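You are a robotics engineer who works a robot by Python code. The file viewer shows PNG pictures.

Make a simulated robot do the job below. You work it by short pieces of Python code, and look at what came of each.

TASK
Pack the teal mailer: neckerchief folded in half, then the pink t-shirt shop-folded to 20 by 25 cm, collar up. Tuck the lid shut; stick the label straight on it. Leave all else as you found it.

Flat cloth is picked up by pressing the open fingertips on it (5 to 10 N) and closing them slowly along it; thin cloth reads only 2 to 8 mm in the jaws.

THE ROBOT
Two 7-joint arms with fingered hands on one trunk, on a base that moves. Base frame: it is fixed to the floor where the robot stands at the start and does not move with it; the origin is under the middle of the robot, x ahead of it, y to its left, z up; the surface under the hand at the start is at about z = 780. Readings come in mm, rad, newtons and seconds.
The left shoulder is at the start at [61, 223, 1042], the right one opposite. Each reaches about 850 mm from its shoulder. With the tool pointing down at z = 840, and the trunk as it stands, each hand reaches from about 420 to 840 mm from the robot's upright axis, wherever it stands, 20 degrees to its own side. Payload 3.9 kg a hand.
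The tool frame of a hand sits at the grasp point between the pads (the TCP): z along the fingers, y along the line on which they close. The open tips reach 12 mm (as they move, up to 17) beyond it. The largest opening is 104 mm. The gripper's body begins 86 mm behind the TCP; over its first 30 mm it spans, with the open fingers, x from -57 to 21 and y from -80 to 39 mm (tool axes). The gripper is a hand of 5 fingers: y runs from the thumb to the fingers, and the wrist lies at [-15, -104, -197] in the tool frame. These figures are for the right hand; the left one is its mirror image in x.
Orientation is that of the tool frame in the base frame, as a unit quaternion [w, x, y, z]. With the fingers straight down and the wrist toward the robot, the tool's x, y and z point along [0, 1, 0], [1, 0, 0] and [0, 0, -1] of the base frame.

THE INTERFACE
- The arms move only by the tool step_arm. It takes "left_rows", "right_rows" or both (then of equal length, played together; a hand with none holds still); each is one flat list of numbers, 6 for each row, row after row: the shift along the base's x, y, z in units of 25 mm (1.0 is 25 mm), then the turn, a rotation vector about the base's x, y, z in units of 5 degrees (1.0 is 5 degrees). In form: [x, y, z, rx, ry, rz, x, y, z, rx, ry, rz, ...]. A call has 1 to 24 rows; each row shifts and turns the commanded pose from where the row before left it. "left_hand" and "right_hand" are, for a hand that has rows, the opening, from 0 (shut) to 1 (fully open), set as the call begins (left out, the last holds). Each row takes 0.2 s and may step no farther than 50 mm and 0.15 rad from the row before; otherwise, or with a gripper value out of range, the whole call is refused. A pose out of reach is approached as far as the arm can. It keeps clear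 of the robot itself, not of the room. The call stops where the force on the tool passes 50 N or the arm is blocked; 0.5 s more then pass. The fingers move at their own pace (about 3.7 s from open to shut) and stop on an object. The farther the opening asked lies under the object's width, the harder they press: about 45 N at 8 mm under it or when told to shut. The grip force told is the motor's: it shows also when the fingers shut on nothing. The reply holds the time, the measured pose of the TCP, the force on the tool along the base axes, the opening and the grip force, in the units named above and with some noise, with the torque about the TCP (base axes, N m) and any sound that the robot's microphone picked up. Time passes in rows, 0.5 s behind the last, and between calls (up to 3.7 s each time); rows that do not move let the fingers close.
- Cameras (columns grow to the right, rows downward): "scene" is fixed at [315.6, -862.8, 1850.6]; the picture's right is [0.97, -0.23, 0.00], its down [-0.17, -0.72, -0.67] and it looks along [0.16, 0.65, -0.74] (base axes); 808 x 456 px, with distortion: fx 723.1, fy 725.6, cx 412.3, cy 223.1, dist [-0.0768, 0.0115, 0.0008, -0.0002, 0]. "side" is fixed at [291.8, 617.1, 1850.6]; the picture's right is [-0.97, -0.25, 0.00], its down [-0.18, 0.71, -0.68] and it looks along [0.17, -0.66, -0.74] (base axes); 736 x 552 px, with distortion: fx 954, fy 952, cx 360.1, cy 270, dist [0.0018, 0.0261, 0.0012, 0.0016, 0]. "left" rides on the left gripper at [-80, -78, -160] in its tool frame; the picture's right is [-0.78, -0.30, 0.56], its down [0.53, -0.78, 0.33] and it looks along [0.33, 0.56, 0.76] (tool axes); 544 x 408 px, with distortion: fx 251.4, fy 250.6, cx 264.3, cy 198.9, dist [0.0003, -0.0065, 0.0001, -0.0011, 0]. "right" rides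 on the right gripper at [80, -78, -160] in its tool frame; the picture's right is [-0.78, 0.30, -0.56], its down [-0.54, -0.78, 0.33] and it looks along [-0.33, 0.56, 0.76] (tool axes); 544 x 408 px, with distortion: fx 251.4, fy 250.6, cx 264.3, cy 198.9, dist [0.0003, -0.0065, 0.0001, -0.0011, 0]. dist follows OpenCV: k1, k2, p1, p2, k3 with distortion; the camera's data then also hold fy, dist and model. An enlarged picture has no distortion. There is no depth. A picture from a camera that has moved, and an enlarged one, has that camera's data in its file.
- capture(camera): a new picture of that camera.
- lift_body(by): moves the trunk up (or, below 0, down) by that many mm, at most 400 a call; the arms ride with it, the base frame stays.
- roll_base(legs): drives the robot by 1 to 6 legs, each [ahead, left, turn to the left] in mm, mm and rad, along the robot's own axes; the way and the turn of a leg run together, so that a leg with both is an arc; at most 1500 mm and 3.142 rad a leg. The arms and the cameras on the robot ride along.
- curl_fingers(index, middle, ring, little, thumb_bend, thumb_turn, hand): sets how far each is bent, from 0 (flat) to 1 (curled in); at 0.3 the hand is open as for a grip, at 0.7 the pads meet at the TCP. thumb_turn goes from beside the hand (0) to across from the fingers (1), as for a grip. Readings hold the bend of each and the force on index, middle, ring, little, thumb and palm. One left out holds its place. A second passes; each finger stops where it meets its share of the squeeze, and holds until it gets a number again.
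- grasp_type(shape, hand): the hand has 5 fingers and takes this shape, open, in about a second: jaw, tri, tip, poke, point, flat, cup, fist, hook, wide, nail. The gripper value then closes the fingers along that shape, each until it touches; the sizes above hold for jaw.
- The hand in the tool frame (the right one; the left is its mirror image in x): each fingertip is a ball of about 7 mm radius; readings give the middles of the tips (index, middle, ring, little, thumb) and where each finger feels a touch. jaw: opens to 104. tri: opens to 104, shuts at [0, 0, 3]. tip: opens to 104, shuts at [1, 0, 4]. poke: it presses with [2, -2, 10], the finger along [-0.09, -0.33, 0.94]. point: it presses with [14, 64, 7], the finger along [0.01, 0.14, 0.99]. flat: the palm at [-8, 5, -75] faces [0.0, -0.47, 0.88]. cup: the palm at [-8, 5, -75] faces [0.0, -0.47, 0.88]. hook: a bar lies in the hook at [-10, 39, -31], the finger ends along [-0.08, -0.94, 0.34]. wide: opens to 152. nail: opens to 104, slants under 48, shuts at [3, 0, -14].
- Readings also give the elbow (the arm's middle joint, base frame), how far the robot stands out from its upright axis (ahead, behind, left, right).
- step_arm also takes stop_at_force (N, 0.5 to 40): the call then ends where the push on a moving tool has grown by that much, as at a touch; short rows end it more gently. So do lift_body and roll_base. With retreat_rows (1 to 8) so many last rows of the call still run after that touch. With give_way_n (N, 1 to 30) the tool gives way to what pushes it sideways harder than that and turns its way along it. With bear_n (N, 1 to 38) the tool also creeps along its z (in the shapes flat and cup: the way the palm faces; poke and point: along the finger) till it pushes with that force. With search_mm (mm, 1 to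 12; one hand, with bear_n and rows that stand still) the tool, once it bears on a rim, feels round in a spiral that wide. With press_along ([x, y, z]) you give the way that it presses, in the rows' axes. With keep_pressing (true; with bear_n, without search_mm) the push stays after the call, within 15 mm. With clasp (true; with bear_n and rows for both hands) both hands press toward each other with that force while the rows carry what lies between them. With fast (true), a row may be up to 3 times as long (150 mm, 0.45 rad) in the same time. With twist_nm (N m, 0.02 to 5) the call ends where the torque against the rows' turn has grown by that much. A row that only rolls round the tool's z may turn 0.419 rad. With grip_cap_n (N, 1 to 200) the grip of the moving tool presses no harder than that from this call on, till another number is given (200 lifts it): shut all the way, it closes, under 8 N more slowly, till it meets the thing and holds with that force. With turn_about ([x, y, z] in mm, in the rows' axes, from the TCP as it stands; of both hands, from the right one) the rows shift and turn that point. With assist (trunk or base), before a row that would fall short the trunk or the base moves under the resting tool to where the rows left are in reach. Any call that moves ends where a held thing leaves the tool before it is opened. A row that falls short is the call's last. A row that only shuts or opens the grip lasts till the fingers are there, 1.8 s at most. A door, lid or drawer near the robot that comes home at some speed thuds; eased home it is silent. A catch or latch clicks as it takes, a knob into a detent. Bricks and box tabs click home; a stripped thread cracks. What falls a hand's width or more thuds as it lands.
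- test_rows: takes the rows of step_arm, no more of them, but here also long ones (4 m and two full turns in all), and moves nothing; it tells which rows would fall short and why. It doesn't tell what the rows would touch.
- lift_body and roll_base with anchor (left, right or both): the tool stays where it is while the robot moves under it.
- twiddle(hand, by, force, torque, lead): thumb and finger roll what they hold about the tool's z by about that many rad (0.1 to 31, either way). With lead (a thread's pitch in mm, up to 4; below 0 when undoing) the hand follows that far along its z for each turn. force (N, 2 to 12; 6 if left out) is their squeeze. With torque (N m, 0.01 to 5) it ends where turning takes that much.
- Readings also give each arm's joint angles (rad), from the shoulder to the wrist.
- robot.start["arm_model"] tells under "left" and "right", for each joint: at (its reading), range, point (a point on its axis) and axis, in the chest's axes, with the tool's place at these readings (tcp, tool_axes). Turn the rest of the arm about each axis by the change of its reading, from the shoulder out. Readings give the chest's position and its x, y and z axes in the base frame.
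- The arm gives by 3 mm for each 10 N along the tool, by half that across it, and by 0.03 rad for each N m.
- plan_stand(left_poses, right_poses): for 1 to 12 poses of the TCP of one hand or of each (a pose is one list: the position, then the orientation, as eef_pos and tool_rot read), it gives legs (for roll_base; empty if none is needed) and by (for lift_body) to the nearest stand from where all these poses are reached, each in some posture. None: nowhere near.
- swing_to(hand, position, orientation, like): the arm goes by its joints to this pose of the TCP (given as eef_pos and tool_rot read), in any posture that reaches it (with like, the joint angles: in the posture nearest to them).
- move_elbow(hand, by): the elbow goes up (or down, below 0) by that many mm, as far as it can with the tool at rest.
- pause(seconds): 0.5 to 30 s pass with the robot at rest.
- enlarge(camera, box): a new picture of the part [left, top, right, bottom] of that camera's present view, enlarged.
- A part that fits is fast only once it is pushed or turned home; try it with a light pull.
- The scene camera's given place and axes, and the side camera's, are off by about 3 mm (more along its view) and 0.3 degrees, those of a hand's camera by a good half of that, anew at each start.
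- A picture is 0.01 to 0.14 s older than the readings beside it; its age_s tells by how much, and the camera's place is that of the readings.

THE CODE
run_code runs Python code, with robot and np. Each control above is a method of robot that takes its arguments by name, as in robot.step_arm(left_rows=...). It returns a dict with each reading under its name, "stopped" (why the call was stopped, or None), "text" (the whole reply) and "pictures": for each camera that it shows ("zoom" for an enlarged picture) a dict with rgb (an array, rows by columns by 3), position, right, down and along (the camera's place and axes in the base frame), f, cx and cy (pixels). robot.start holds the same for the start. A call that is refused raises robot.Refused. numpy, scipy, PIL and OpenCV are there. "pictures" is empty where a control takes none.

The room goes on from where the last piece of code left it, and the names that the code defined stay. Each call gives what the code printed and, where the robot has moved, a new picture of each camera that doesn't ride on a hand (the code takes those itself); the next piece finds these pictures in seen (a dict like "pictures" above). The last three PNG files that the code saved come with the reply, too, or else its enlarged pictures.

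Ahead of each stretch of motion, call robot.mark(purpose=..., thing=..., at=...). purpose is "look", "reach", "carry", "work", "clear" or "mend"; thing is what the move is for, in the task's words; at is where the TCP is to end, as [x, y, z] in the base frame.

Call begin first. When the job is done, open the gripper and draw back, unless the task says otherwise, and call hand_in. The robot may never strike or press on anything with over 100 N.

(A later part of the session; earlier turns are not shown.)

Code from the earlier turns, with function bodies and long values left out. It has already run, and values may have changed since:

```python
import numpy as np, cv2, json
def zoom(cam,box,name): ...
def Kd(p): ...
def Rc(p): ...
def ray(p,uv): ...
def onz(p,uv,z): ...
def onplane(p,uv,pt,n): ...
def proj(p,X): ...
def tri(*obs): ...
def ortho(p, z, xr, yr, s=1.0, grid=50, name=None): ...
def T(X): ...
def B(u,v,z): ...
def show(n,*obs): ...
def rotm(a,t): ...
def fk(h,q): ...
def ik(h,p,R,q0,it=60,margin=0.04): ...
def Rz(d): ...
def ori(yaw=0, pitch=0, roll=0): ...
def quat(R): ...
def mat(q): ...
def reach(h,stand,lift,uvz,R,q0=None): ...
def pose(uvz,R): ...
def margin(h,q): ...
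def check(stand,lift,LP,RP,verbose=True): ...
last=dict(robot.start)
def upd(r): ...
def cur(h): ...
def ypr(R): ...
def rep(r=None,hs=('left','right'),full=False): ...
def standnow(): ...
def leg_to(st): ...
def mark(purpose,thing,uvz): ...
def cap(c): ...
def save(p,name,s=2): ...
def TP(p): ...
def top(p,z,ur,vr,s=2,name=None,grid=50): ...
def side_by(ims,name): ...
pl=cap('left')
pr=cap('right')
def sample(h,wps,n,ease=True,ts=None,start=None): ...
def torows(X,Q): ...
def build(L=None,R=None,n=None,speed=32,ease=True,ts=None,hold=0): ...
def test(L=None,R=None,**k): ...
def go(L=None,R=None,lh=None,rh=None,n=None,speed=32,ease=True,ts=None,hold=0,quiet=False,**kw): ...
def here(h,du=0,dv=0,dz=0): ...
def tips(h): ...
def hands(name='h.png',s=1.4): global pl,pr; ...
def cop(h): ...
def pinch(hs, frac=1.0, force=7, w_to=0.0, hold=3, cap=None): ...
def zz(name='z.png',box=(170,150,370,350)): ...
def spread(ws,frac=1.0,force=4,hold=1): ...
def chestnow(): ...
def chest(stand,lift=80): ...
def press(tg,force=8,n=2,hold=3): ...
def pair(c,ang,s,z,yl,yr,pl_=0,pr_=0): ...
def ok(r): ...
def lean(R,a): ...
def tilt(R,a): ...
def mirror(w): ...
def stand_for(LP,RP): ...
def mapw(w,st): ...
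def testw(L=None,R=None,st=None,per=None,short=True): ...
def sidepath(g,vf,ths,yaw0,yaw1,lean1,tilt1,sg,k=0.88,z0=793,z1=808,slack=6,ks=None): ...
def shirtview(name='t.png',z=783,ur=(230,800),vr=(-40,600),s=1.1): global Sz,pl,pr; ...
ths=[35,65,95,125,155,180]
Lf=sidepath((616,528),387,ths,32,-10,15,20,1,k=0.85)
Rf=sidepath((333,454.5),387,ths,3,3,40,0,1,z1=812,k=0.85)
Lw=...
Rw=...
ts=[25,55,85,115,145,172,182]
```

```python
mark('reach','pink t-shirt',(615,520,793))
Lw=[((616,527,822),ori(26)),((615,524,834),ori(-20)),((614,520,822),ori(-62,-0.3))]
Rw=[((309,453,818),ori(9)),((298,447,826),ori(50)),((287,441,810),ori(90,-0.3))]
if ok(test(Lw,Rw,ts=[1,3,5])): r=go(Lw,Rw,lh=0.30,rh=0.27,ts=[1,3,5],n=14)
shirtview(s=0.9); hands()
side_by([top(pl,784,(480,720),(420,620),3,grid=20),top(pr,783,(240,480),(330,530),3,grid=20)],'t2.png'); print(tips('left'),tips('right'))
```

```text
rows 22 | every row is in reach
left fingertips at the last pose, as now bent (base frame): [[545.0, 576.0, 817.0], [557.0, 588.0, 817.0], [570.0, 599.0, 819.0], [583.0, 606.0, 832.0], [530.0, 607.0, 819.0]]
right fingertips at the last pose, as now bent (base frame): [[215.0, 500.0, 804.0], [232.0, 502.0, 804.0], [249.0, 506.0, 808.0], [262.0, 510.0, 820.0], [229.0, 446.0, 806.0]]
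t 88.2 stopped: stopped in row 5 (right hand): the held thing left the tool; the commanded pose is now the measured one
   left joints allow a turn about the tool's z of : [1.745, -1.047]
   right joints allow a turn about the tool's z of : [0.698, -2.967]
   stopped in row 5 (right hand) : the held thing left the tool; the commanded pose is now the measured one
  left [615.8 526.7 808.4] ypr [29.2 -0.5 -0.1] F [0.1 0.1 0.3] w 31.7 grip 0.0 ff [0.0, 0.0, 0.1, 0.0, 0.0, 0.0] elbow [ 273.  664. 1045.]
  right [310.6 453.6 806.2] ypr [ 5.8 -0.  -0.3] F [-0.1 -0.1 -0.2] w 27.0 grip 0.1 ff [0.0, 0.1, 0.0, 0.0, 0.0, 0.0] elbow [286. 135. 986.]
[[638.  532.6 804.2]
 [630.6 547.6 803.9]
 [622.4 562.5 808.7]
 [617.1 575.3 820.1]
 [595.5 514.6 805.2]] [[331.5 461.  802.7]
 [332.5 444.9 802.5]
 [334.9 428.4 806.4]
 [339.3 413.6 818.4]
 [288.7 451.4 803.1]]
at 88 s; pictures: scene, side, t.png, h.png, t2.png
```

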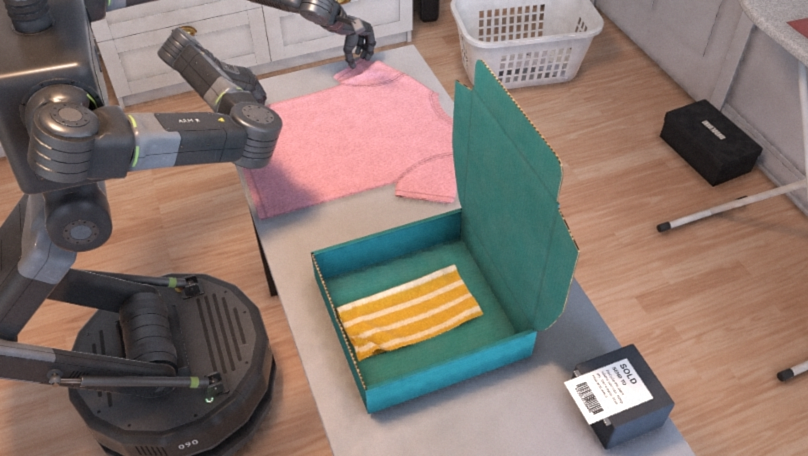

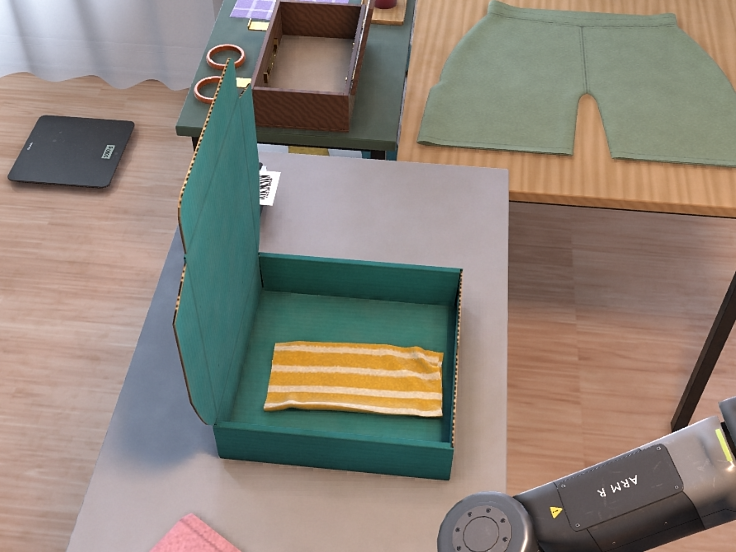

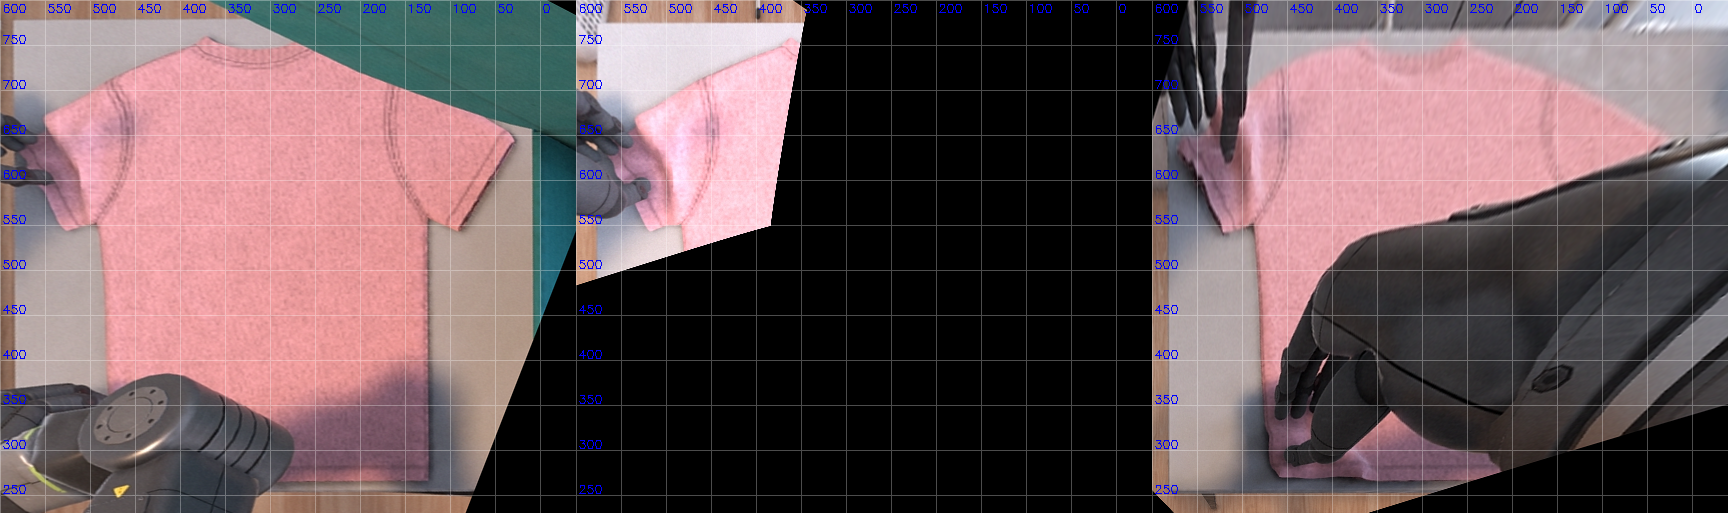

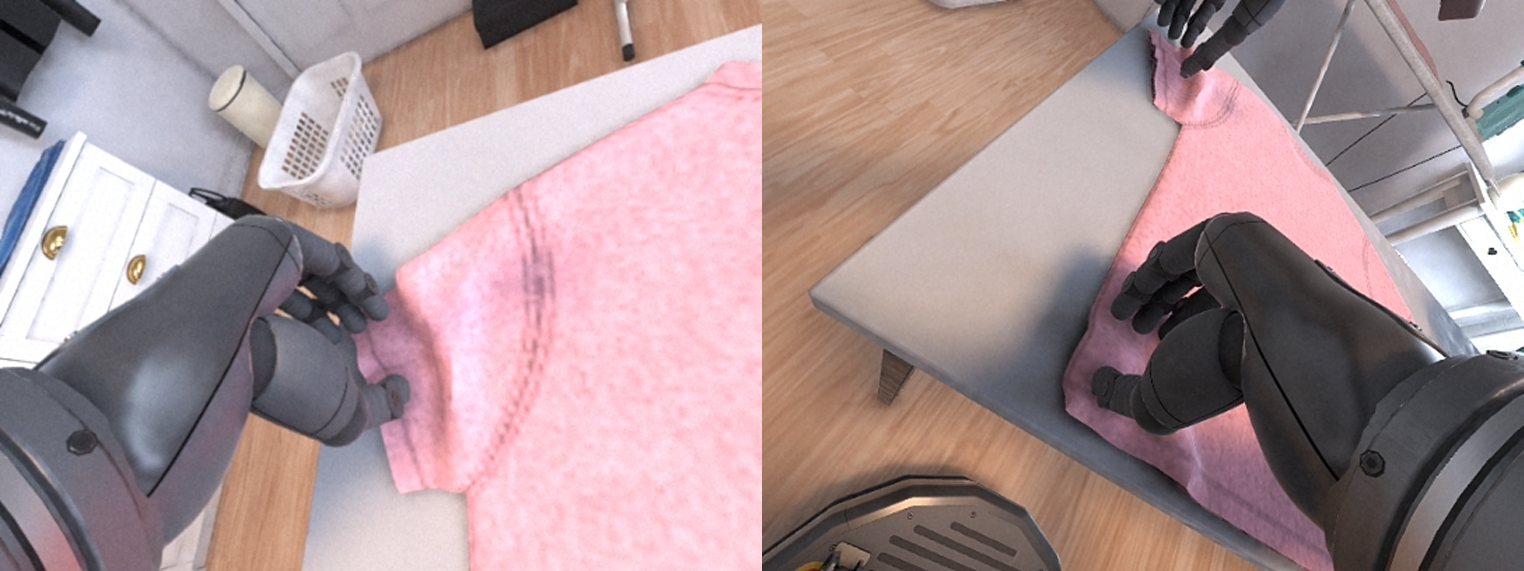

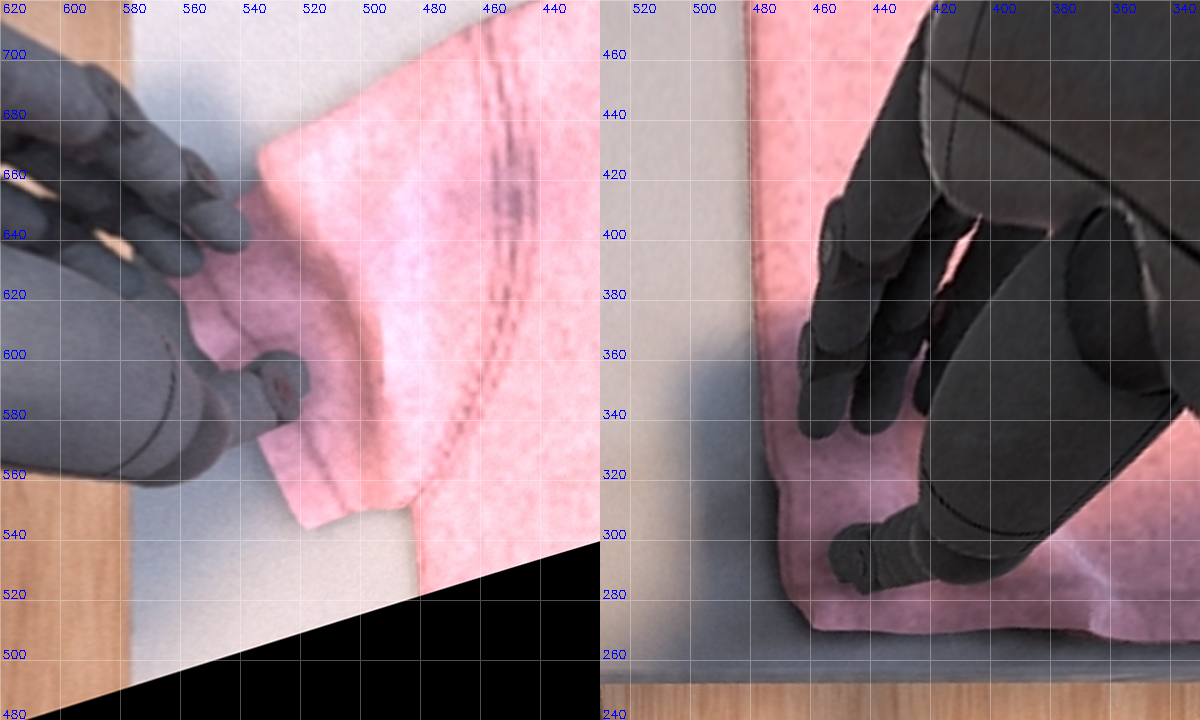

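```python
Lw=[((616,527,822),ori(20)),((617,525,826),ori(-20)),((618.5,522.5,808),ori(-60,-0.3))]
Rw=[((307,452,816),ori(16)),((298,449,820),ori(50)),((290,446,805),ori(90,-0.3))]
if ok(test(Lw,Rw,ts=[0.6,2.6,5])): r=go(Lw,Rw,ts=[0.6,2.6,5],n=14)
hands()
side_by([top(pl,784,(480,720),(420,620),3,grid=20),top(pr,783,(240,480),(330,530),3,grid=20)],'t2.png'); print(tips('left'),tips('right'))
```

```text
rows 19 | every row is in reach
left fingertips at the last pose, as now bent (base frame): [[551.0, 579.0, 804.0], [565.0, 589.0, 804.0], [578.0, 599.0, 808.0], [591.0, 606.0, 820.0], [527.0, 619.0, 805.0]]
right fingertips at the last pose, as now bent (base frame): [[219.0, 499.0, 801.0], [235.0, 502.0, 801.0], [252.0, 505.0, 805.0], [267.0, 509.0, 817.0], [230.0, 458.0, 802.0]]
t 93.1 stopped: None
   left joints allow a turn about the tool's z of : [0.175, -2.618]
   right joints allow a turn about the tool's z of : [2.094, -1.745]
  left [618.2 521.8 807.6] ypr [-59.9  -0.1   0. ] F [ 0.1 -0.  -0.1] w 31.7 grip 0.1 ff [0.0, 0.1, 0.0, 0.0, 0.0, 0.1] elbow [ 277.  652. 1039.]
  right [290.5 444.2 804.8] ypr [89.7 -0.6  0.2] F [-0.1 -0.1  0. ] w 27.0 grip 0.1 ff [0.0, 0.0, 0.0, 0.0, 0.0, 0.1] elbow [ 314.   39. 1034.]
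[[624.5 499.7 803.6]
 [639.4 507.3 803.3]
 [654.2 515.7 808.1]
 [666.8 521.3 819.6]
 [605.9 541.9 804.2]] [[285.4 465.7 801.1]
 [301.5 465.  800.9]
 [318.2 465.6 804.6]
 [333.4 468.4 816.4]
 [290.3 422.1 801.9]]
at 93 s; pictures: scene, side, h.png, t2.png
```

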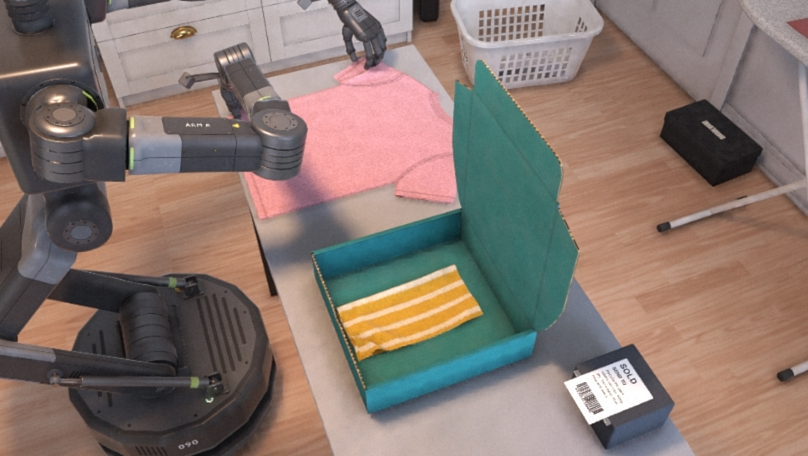

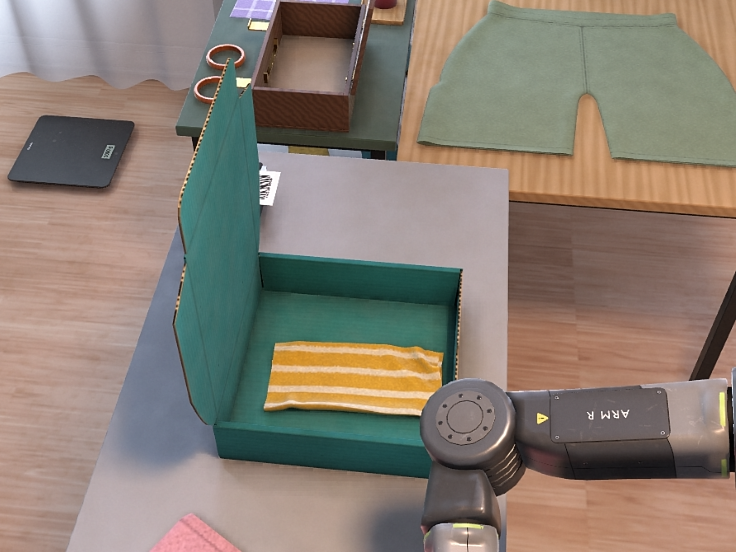

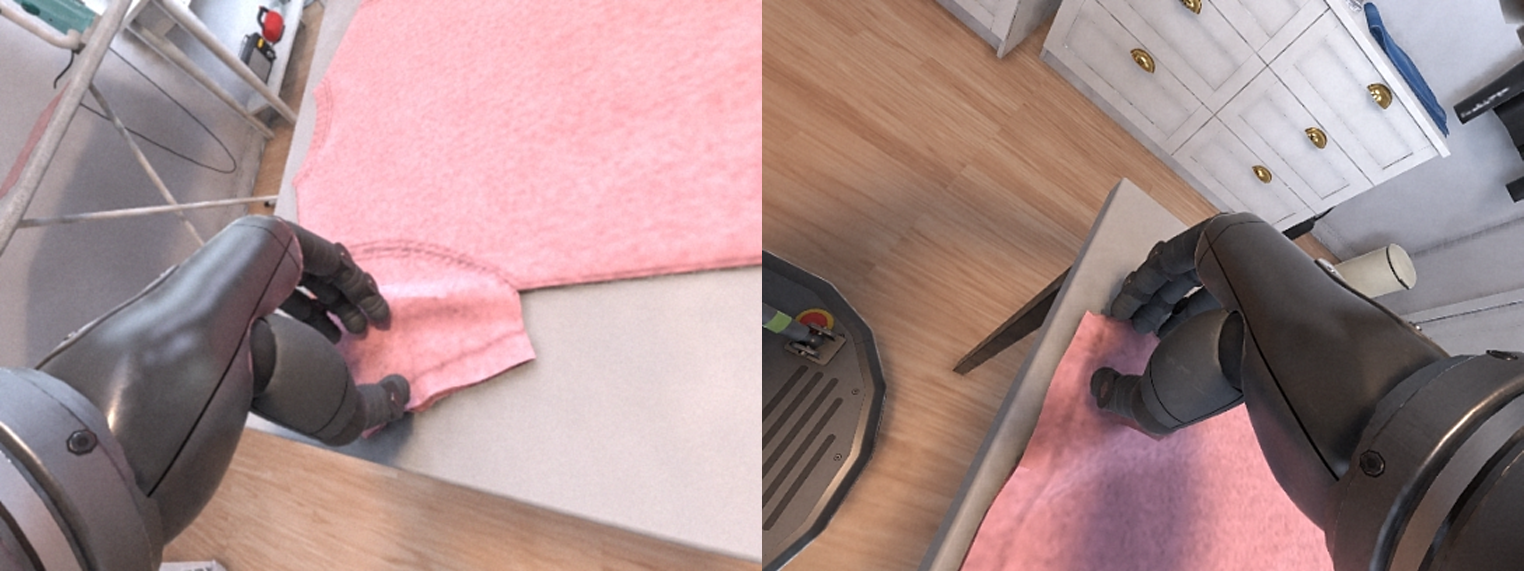

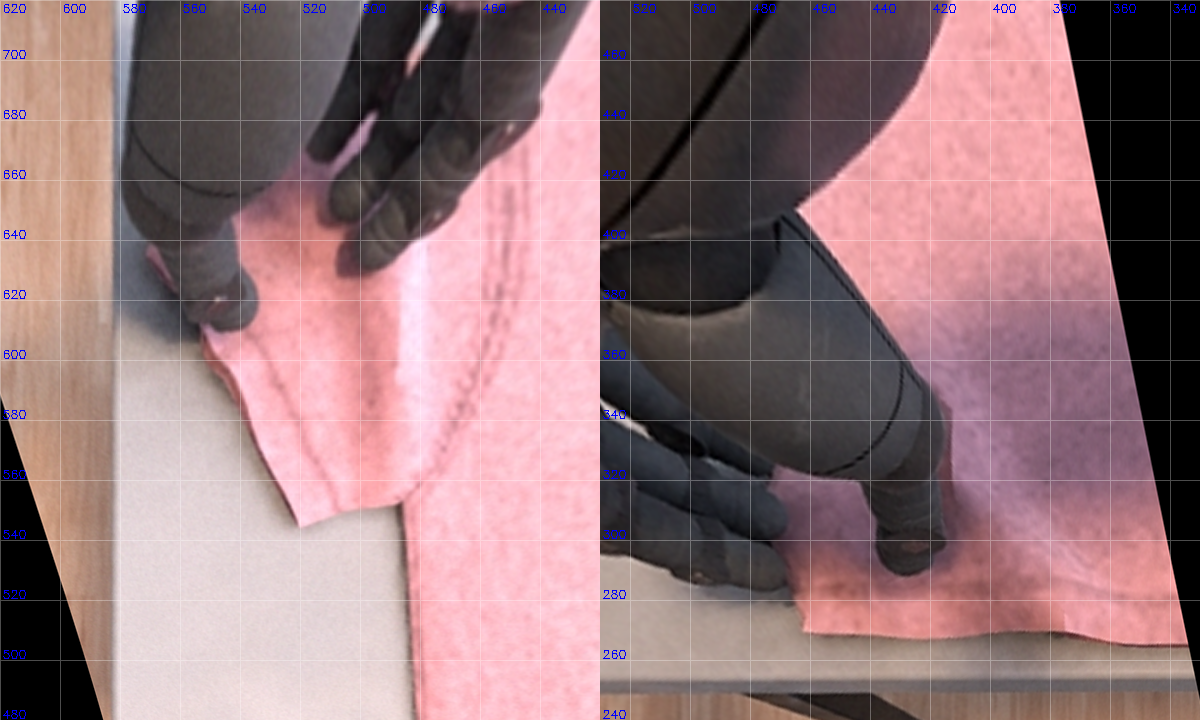

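```python
r=go([((616.5,525,796),ori(-60,-0.3))],[((292,440.5,796),ori(90,-0.3))],n=2,ease=False,quiet=True)
r=upd(robot.step_arm(left_rows=[0]*6*3,right_rows=[0]*6*3,bear_n=8)); rep(r); cop('left');cop('right')
mark('work','pink t-shirt',(615,280,808))
r=pinch(['left','right'],frac={'left':1,'right':-1},force=8,cap=15); print(last['left_fingertips'],last['right_fingertips'])
shirtview(s=0.9); hands(); zz(box=(190,170,370,305));
```

```text
t 95.0 stopped: None
   left_mean force : [0.13, 0.31, 4.57]
   right_mean force : [0.21, -0.4, 5.24]
   left joints allow a turn about the tool's z of : [0.175, -2.618]
   right joints allow a turn about the tool's z of : [2.269, -1.745]
  left [617.1 524.2 792.8] ypr [-60.2  -0.1  -0.2] F [-0.2  0.3  8.5] w 31.7 grip 0.0 ff [0.1, 0.1, 0.0, 0.0, 0.1, 0.1] elbow [ 278.  646. 1032.]
  right [291.2 440.8 793.5] ypr [90.2 -0.4 -0.1] F [ 0.  -0.6  7.7] w 27.7 grip 0.1 ff [0.0, 0.0, 0.0, 0.1, 0.1, 0.1] elbow [ 312.   36. 1027.]
left tool F [-0.  -0.4 -8.5] tool T [-0.034  0.012  0.   ] centre of pressure x,y [1.4 4.5]
right tool F [-0.  -0.7 -7.7] tool T [ 0.209  0.019 -0.02 ] centre of pressure x,y [  2.5 -26.3]
t 97.2 stopped: None
   left_mean force : [-0.81, 1.24, 8.06]
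   right_mean force : [-0.7, 1.11, 8.6]
   left joints allow a turn about the tool's z of : [0.175, -2.443]
   right joints allow a turn about the tool's z of : [2.443, -1.92]
  left [624.2 512.7 793. ] ypr [-60.2  -0.3  -0.3] F [-0.4  1.4  7.8] w 0.0 grip 14.9 ff [0.1, 0.0, 0.0, 0.1, 0.1, 0.0] elbow [ 286.  631. 1034.]
  right [291.1 429.4 794.1] ypr [90.2 -0.  -0.1] F [-1.1  0.8  7.9] w 0.0 grip 15.3 ff [0.1, 0.0, 0.0, 0.0, 0.0, 0.0] elbow [ 311.   23. 1027.]
[[-9.3, 2.8, 4.0], [10.9, 4.3, 4.1], [27.4, 0.0, 0.0], [42.6, 2.1, -12.1], [0.2, -9.9, 2.9]] [[3.9, 3.2, 4.4], [-10.2, 1.5, 4.8], [-28.7, -1.6, -0.3], [-42.8, 2.0, -12.0], [-0.9, -11.0, 4.4]]
at 97 s; pictures: scene, side, t.png, h.png, z.png
```

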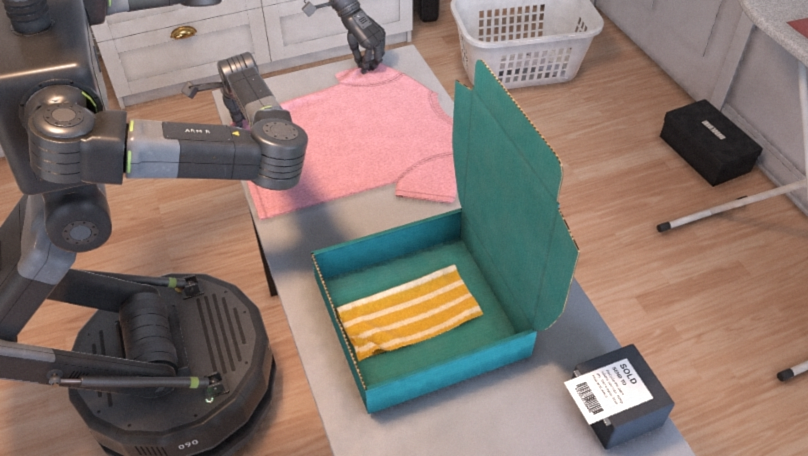

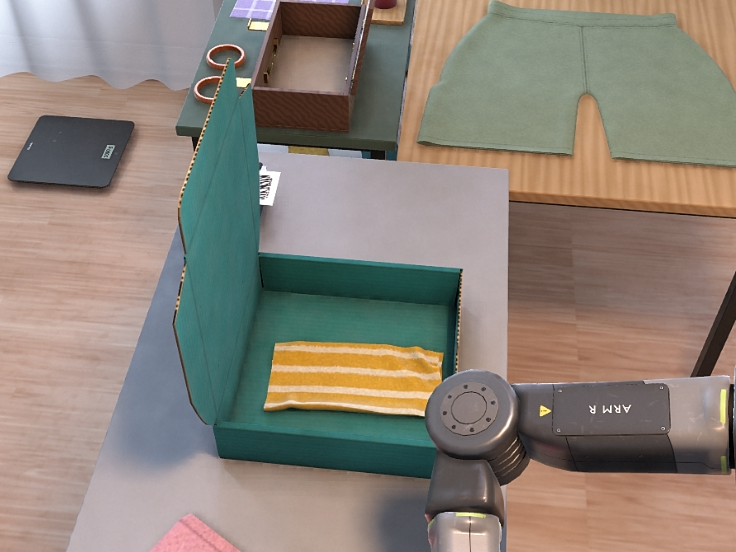

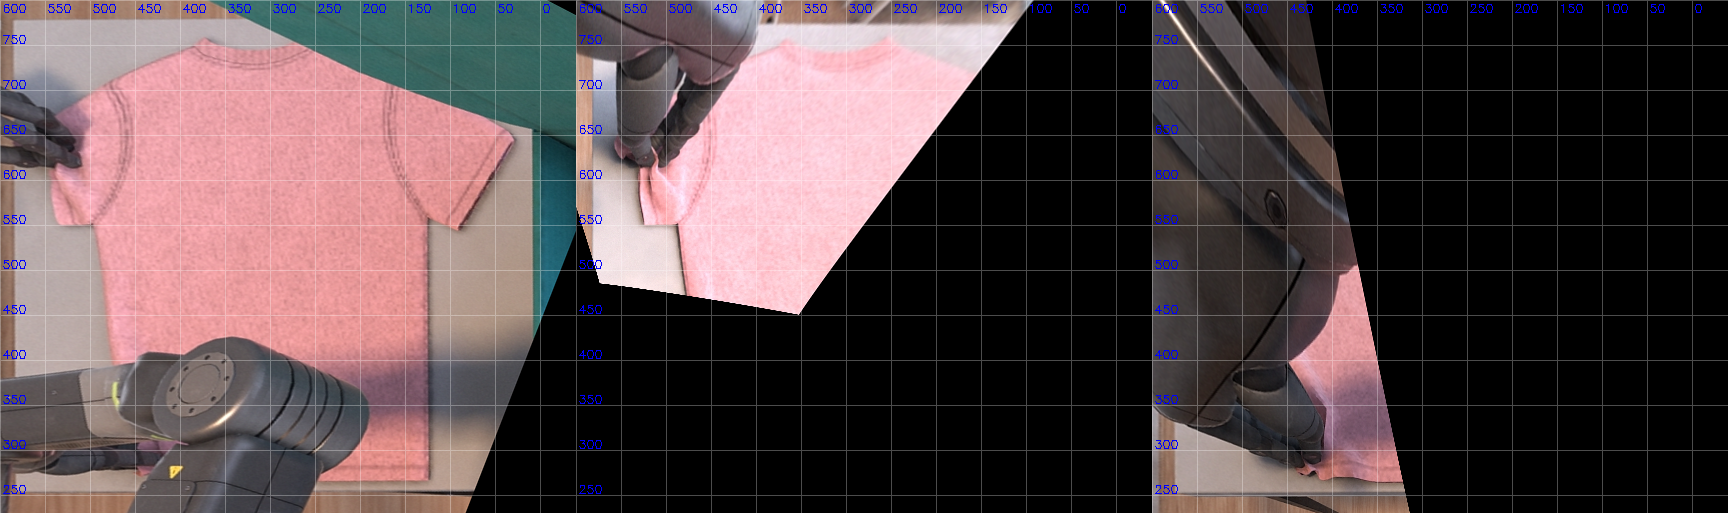

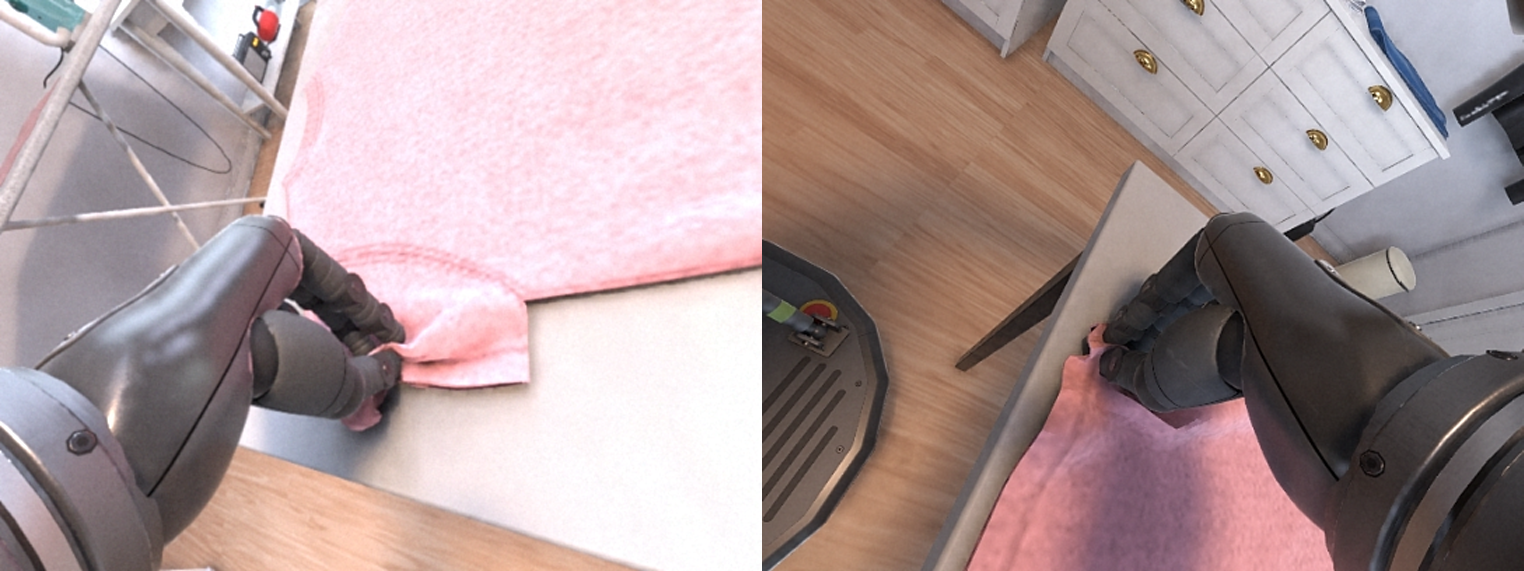

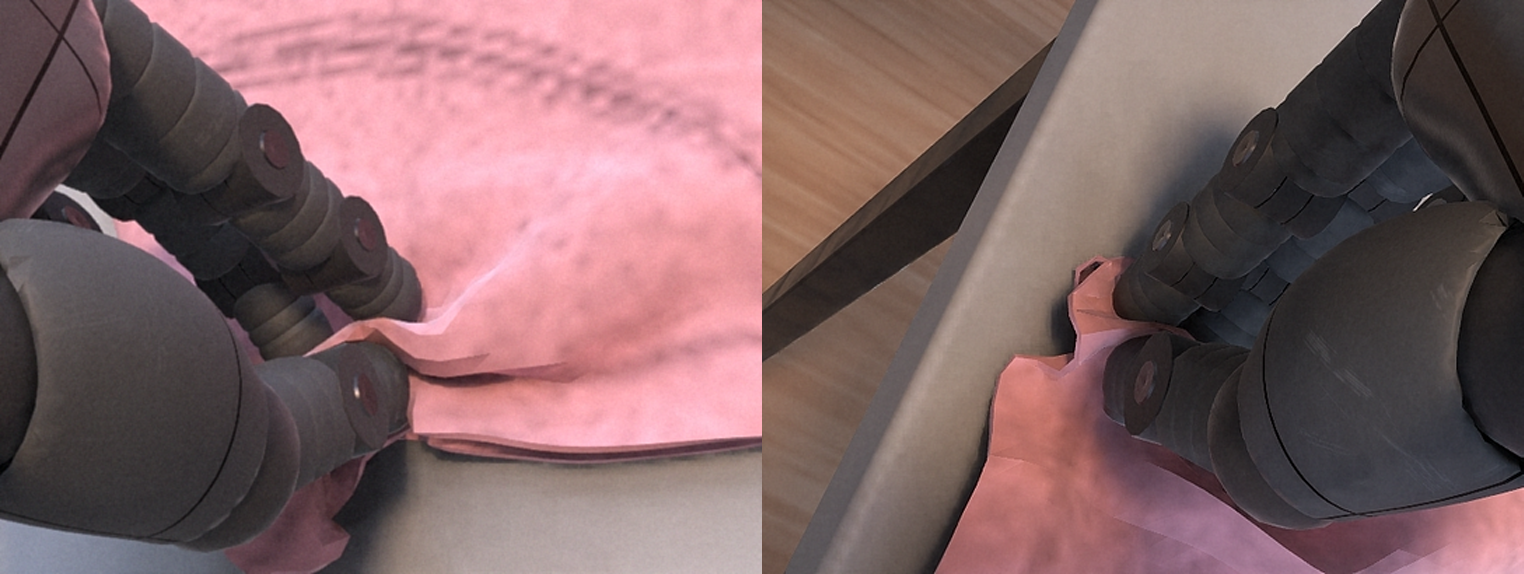

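```python
def oo(yaw,ln=0,tl=0): return tilt(lean(ori(yaw),ln),tl)
Lw=[((627,497,862),oo(-65,-4,5)),((630,450,897),oo(-70,-9,10)),((631,398,906),oo(-75,-14,15)),((632,345,886),oo(-80,-19,19)),((632,308,845),oo(-83,-23,22)),((632,296,812),oo(-85,-25,23))]
Rw=[((291,428,812),oo(90,-8)),((290,416,824),oo(90,-16)),((290,399,828),oo(90,-24)),((289,382,823),oo(90,-32)),((289,371,814),oo(90,-40)),((289,366,806),oo(90,-45))]
ts=[35,65,95,125,155,180]
if ok(test(Lw,Rw,ts=ts)): r=go(Lw[:4],Rw[:4],ts=ts[:4],n=12)
print(last['left_fingertips'],last['right_fingertips'])
shirtview(s=0.9); hands()
```

```text
rows 11 | every row is in reach
left fingertips at the last pose, as now bent (base frame): [[580.0, 376.0, 800.0], [598.0, 379.0, 809.0], [611.0, 384.0, 821.0], [621.0, 379.0, 836.0], [583.0, 388.0, 810.0]]
right fingertips at the last pose, as now bent (base frame): [[233.0, 405.0, 801.0], [248.0, 407.0, 800.0], [266.0, 404.0, 801.0], [281.0, 400.0, 812.0], [239.0, 396.0, 791.0]]
t 100.9 stopped: None
   left joints allow a turn about the tool's z of : [0.524, -2.618]
   right joints allow a turn about the tool's z of : [0.0, 0.0]
  left [631.9 344.1 882.6] ypr [-79.5 -15.5  22.1] F [-0.1  0.5  0. ] w 0.0 grip 14.4 ff [0.0, 0.1, 0.0, 0.0, 0.0, 0.1] elbow [ 318.  568. 1086.]
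  right [288.9 380.6 819.1] ypr [90.1 32.1  0.1] F [ 0.   0.3 -0.5] w 0.0 grip 15.4 ff [0.1, 0.0, 0.0, 0.0, 0.0, 0.1] elbow [ 255. -104. 1000.]
[[-9.3, 2.8, 4.0], [10.9, 4.3, 4.1], [27.4, 0.0, 0.0], [42.6, 2.1, -12.1], [0.0, -9.0, 2.7]] [[3.9, 3.2, 4.4], [-10.2, 1.5, 4.8], [-28.7, -1.6, -0.3], [-42.8, 2.0, -12.0], [-0.4, -10.4, 4.0]]
at 101 s; pictures: scene, side, a1.png, t.png, h.png
```

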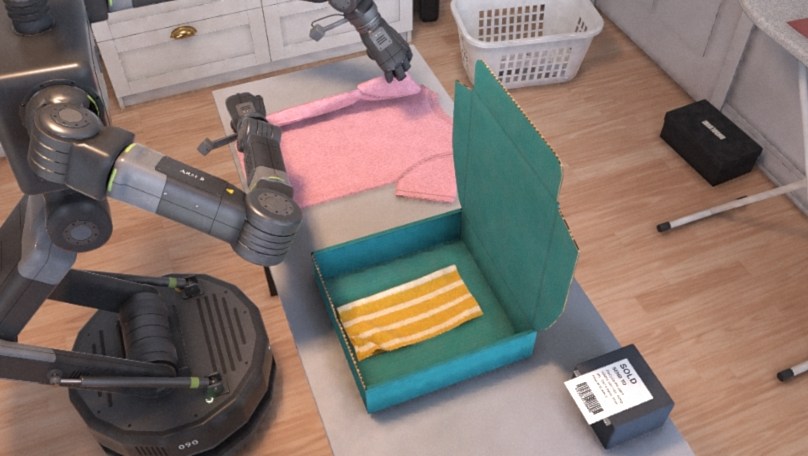

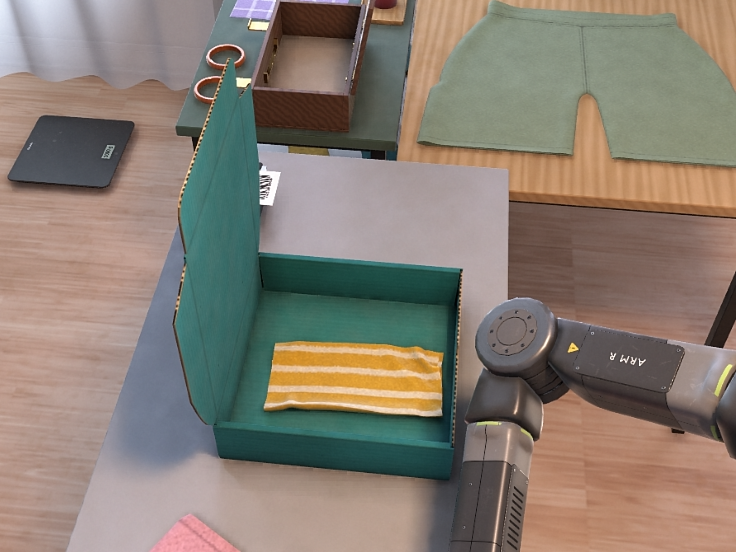

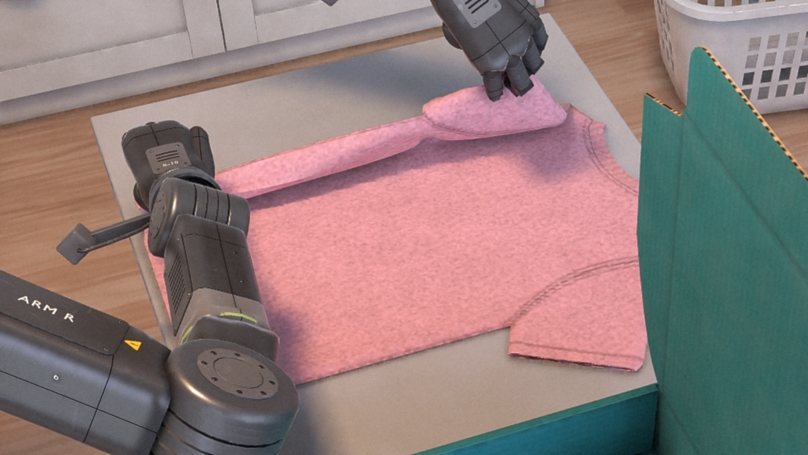

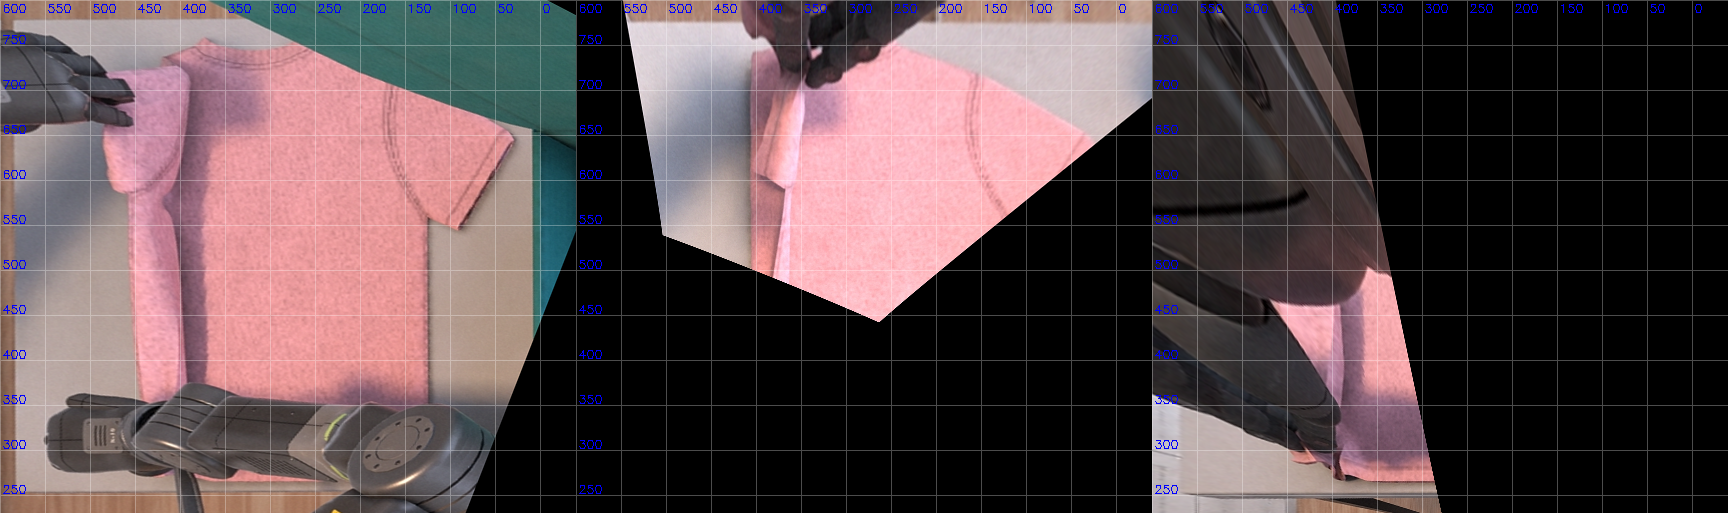

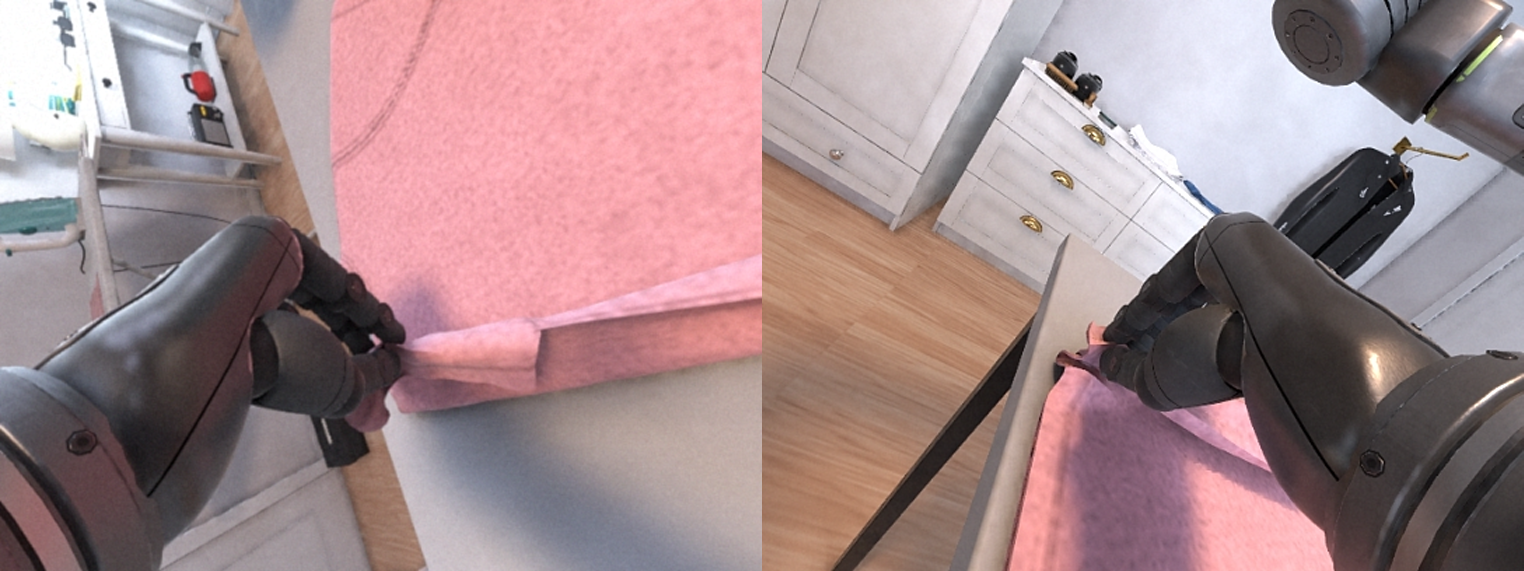

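```python
if ok(test(Lw[4:],Rw[4:],ts=[30,55])): r=go(Lw[4:],Rw[4:],ts=[30,55],n=6)
shirtview(s=0.9); hands()
```

```text
rows 3 | every row is in reach
left fingertips at the last pose, as now bent (base frame): [[580.0, 377.0, 804.0], [598.0, 380.0, 812.0], [611.0, 385.0, 824.0], [621.0, 380.0, 840.0], [583.0, 388.0, 813.0]]
right fingertips at the last pose, as now bent (base frame): [[233.0, 407.0, 805.0], [248.0, 409.0, 804.0], [265.0, 405.0, 805.0], [281.0, 401.0, 816.0], [239.0, 398.0, 796.0]]
t 103.4 stopped: None
   left joints allow a turn about the tool's z of : [0.349, -2.094]
   right joints allow a turn about the tool's z of : [1.222, -4.712]
  left [632.  296.2 812. ] ypr [-85.4 -23.   25.1] F [-0.3  0.6  0.3] w 0.0 grip 15.5 ff [0.0, 0.1, 0.0, 0.1, 0.0, 0.0] elbow [ 320.  505. 1060.]
  right [289.5 366.5 806.1] ypr [89.8 44.7  0.1] F [-0.2  0.2 -0.1] w 0.0 grip 15.1 ff [0.0, 0.1, 0.0, 0.1, 0.0, 0.1] elbow [ 165. -114.  902.]
at 103 s; pictures: scene, side, a1.png, t.png, h.png
```

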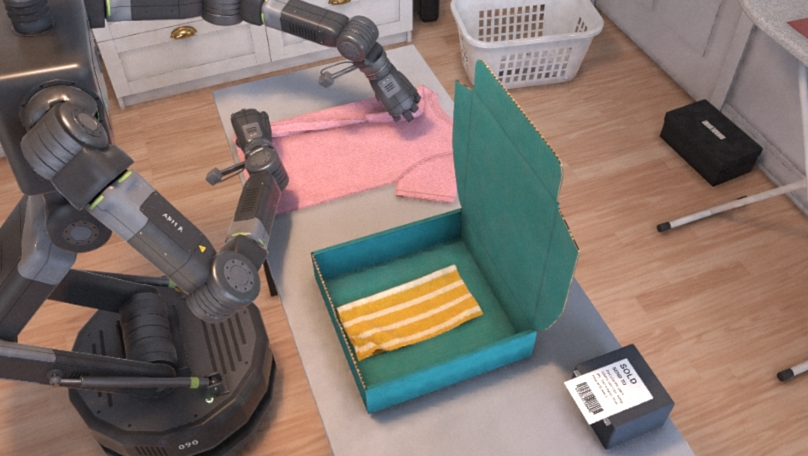

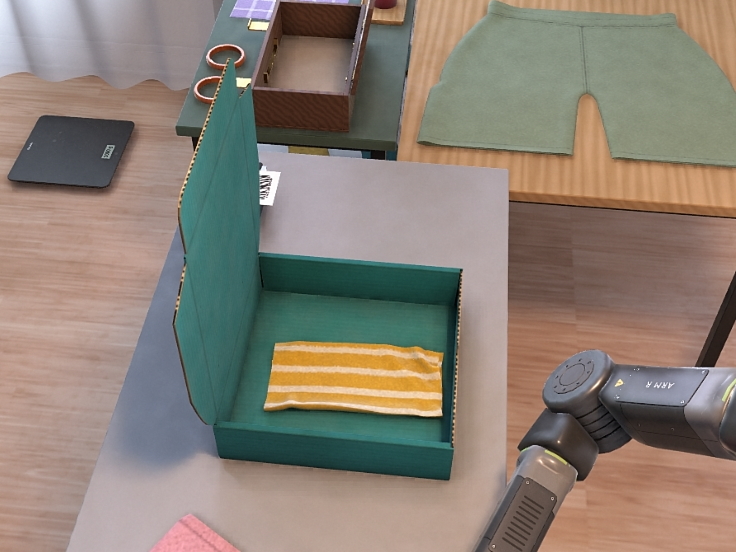

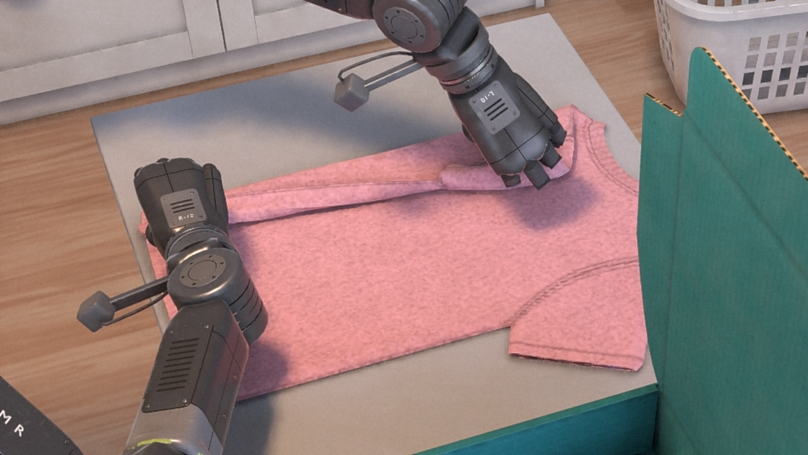

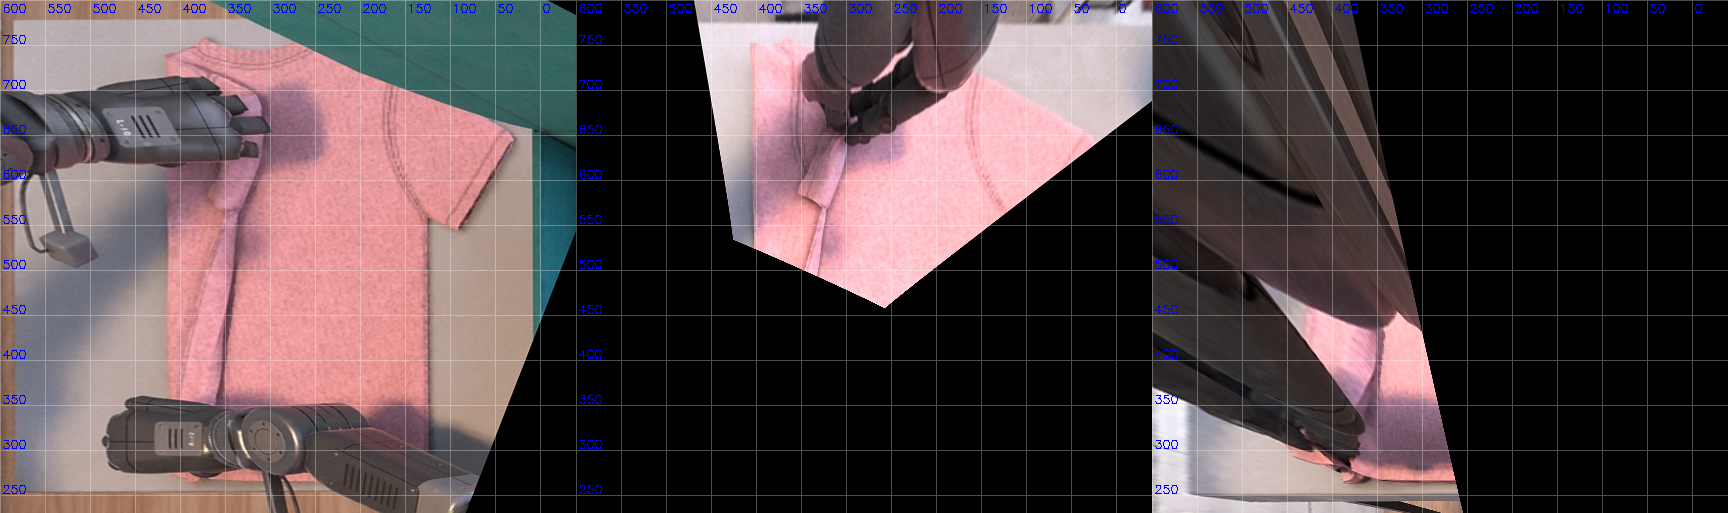

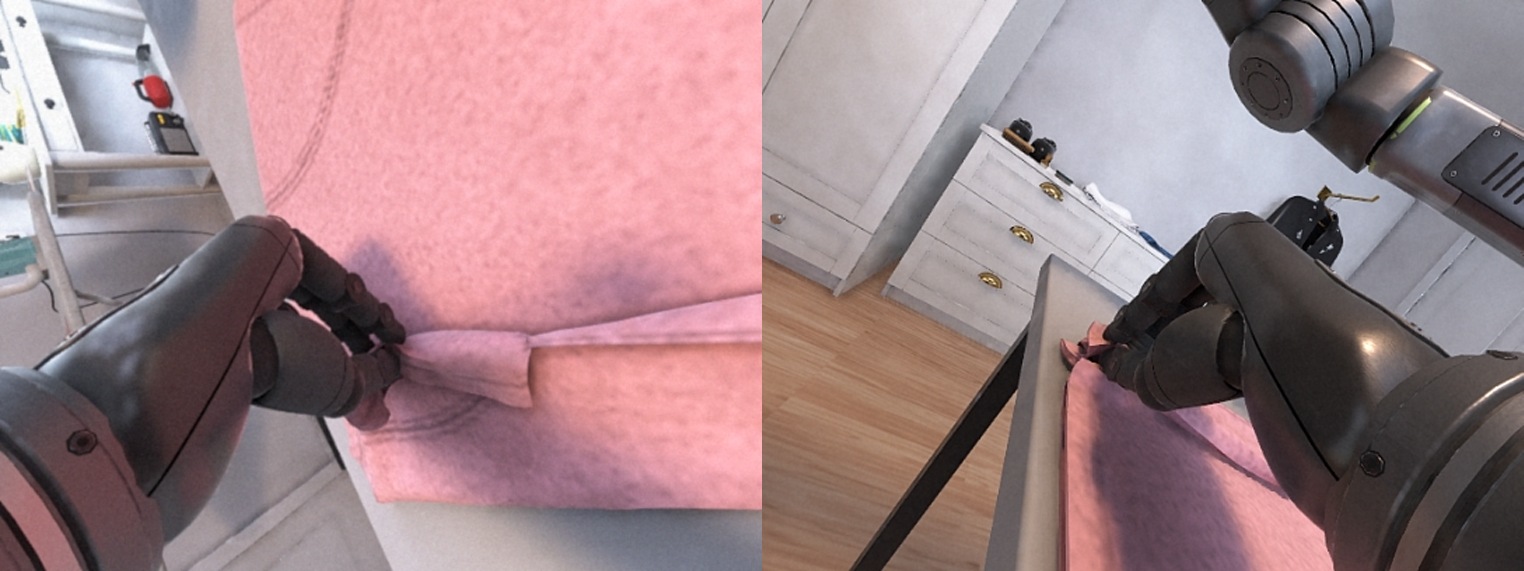

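```python
mark('clear','pink t-shirt',(632,250,830))
r=go([((632,297,813),oo(-85,-16,21))],[((289,370,811),oo(90,-33))],lh=0.33,rh=0.33,n=6,ease=False)
print(tips('left'),tips('right'))
shirtview(s=0.9); hands()
```

```text
t 105.1 stopped: None
   left joints allow a turn about the tool's z of : [0.349, -2.269]
   right joints allow a turn about the tool's z of : [0.0, -4.887]
  left [632.8 297.2 813.5] ypr [-84.4 -14.   22.5] F [-0.2  0.3  0.2] w 34.6 grip 0.1 ff [0.0, 0.1, 0.1, 0.0, 0.0, 0.0] elbow [ 317.  528. 1050.]
  right [289.2 370.3 810.5] ypr [90.2 33.6 -0. ] F [-0.3  0.   0.3] w 33.5 grip 0.1 ff [0.1, 0.0, 0.0, 0.2, 0.0, 0.1] elbow [ 243. -114.  988.]
[[633.  275.  802.4]
 [647.8 276.  809.2]
 [663.1 275.7 818.4]
 [673.6 272.5 834.9]
 [628.1 322.9 816.4]] [[283.5 392.7 820.1]
 [300.7 392.8 820.2]
 [317.  389.6 824.2]
 [332.2 386.6 835.3]
 [289.3 350.9 794.7]]
at 105 s; pictures: scene, side, a1.png, t.png, h.png
```

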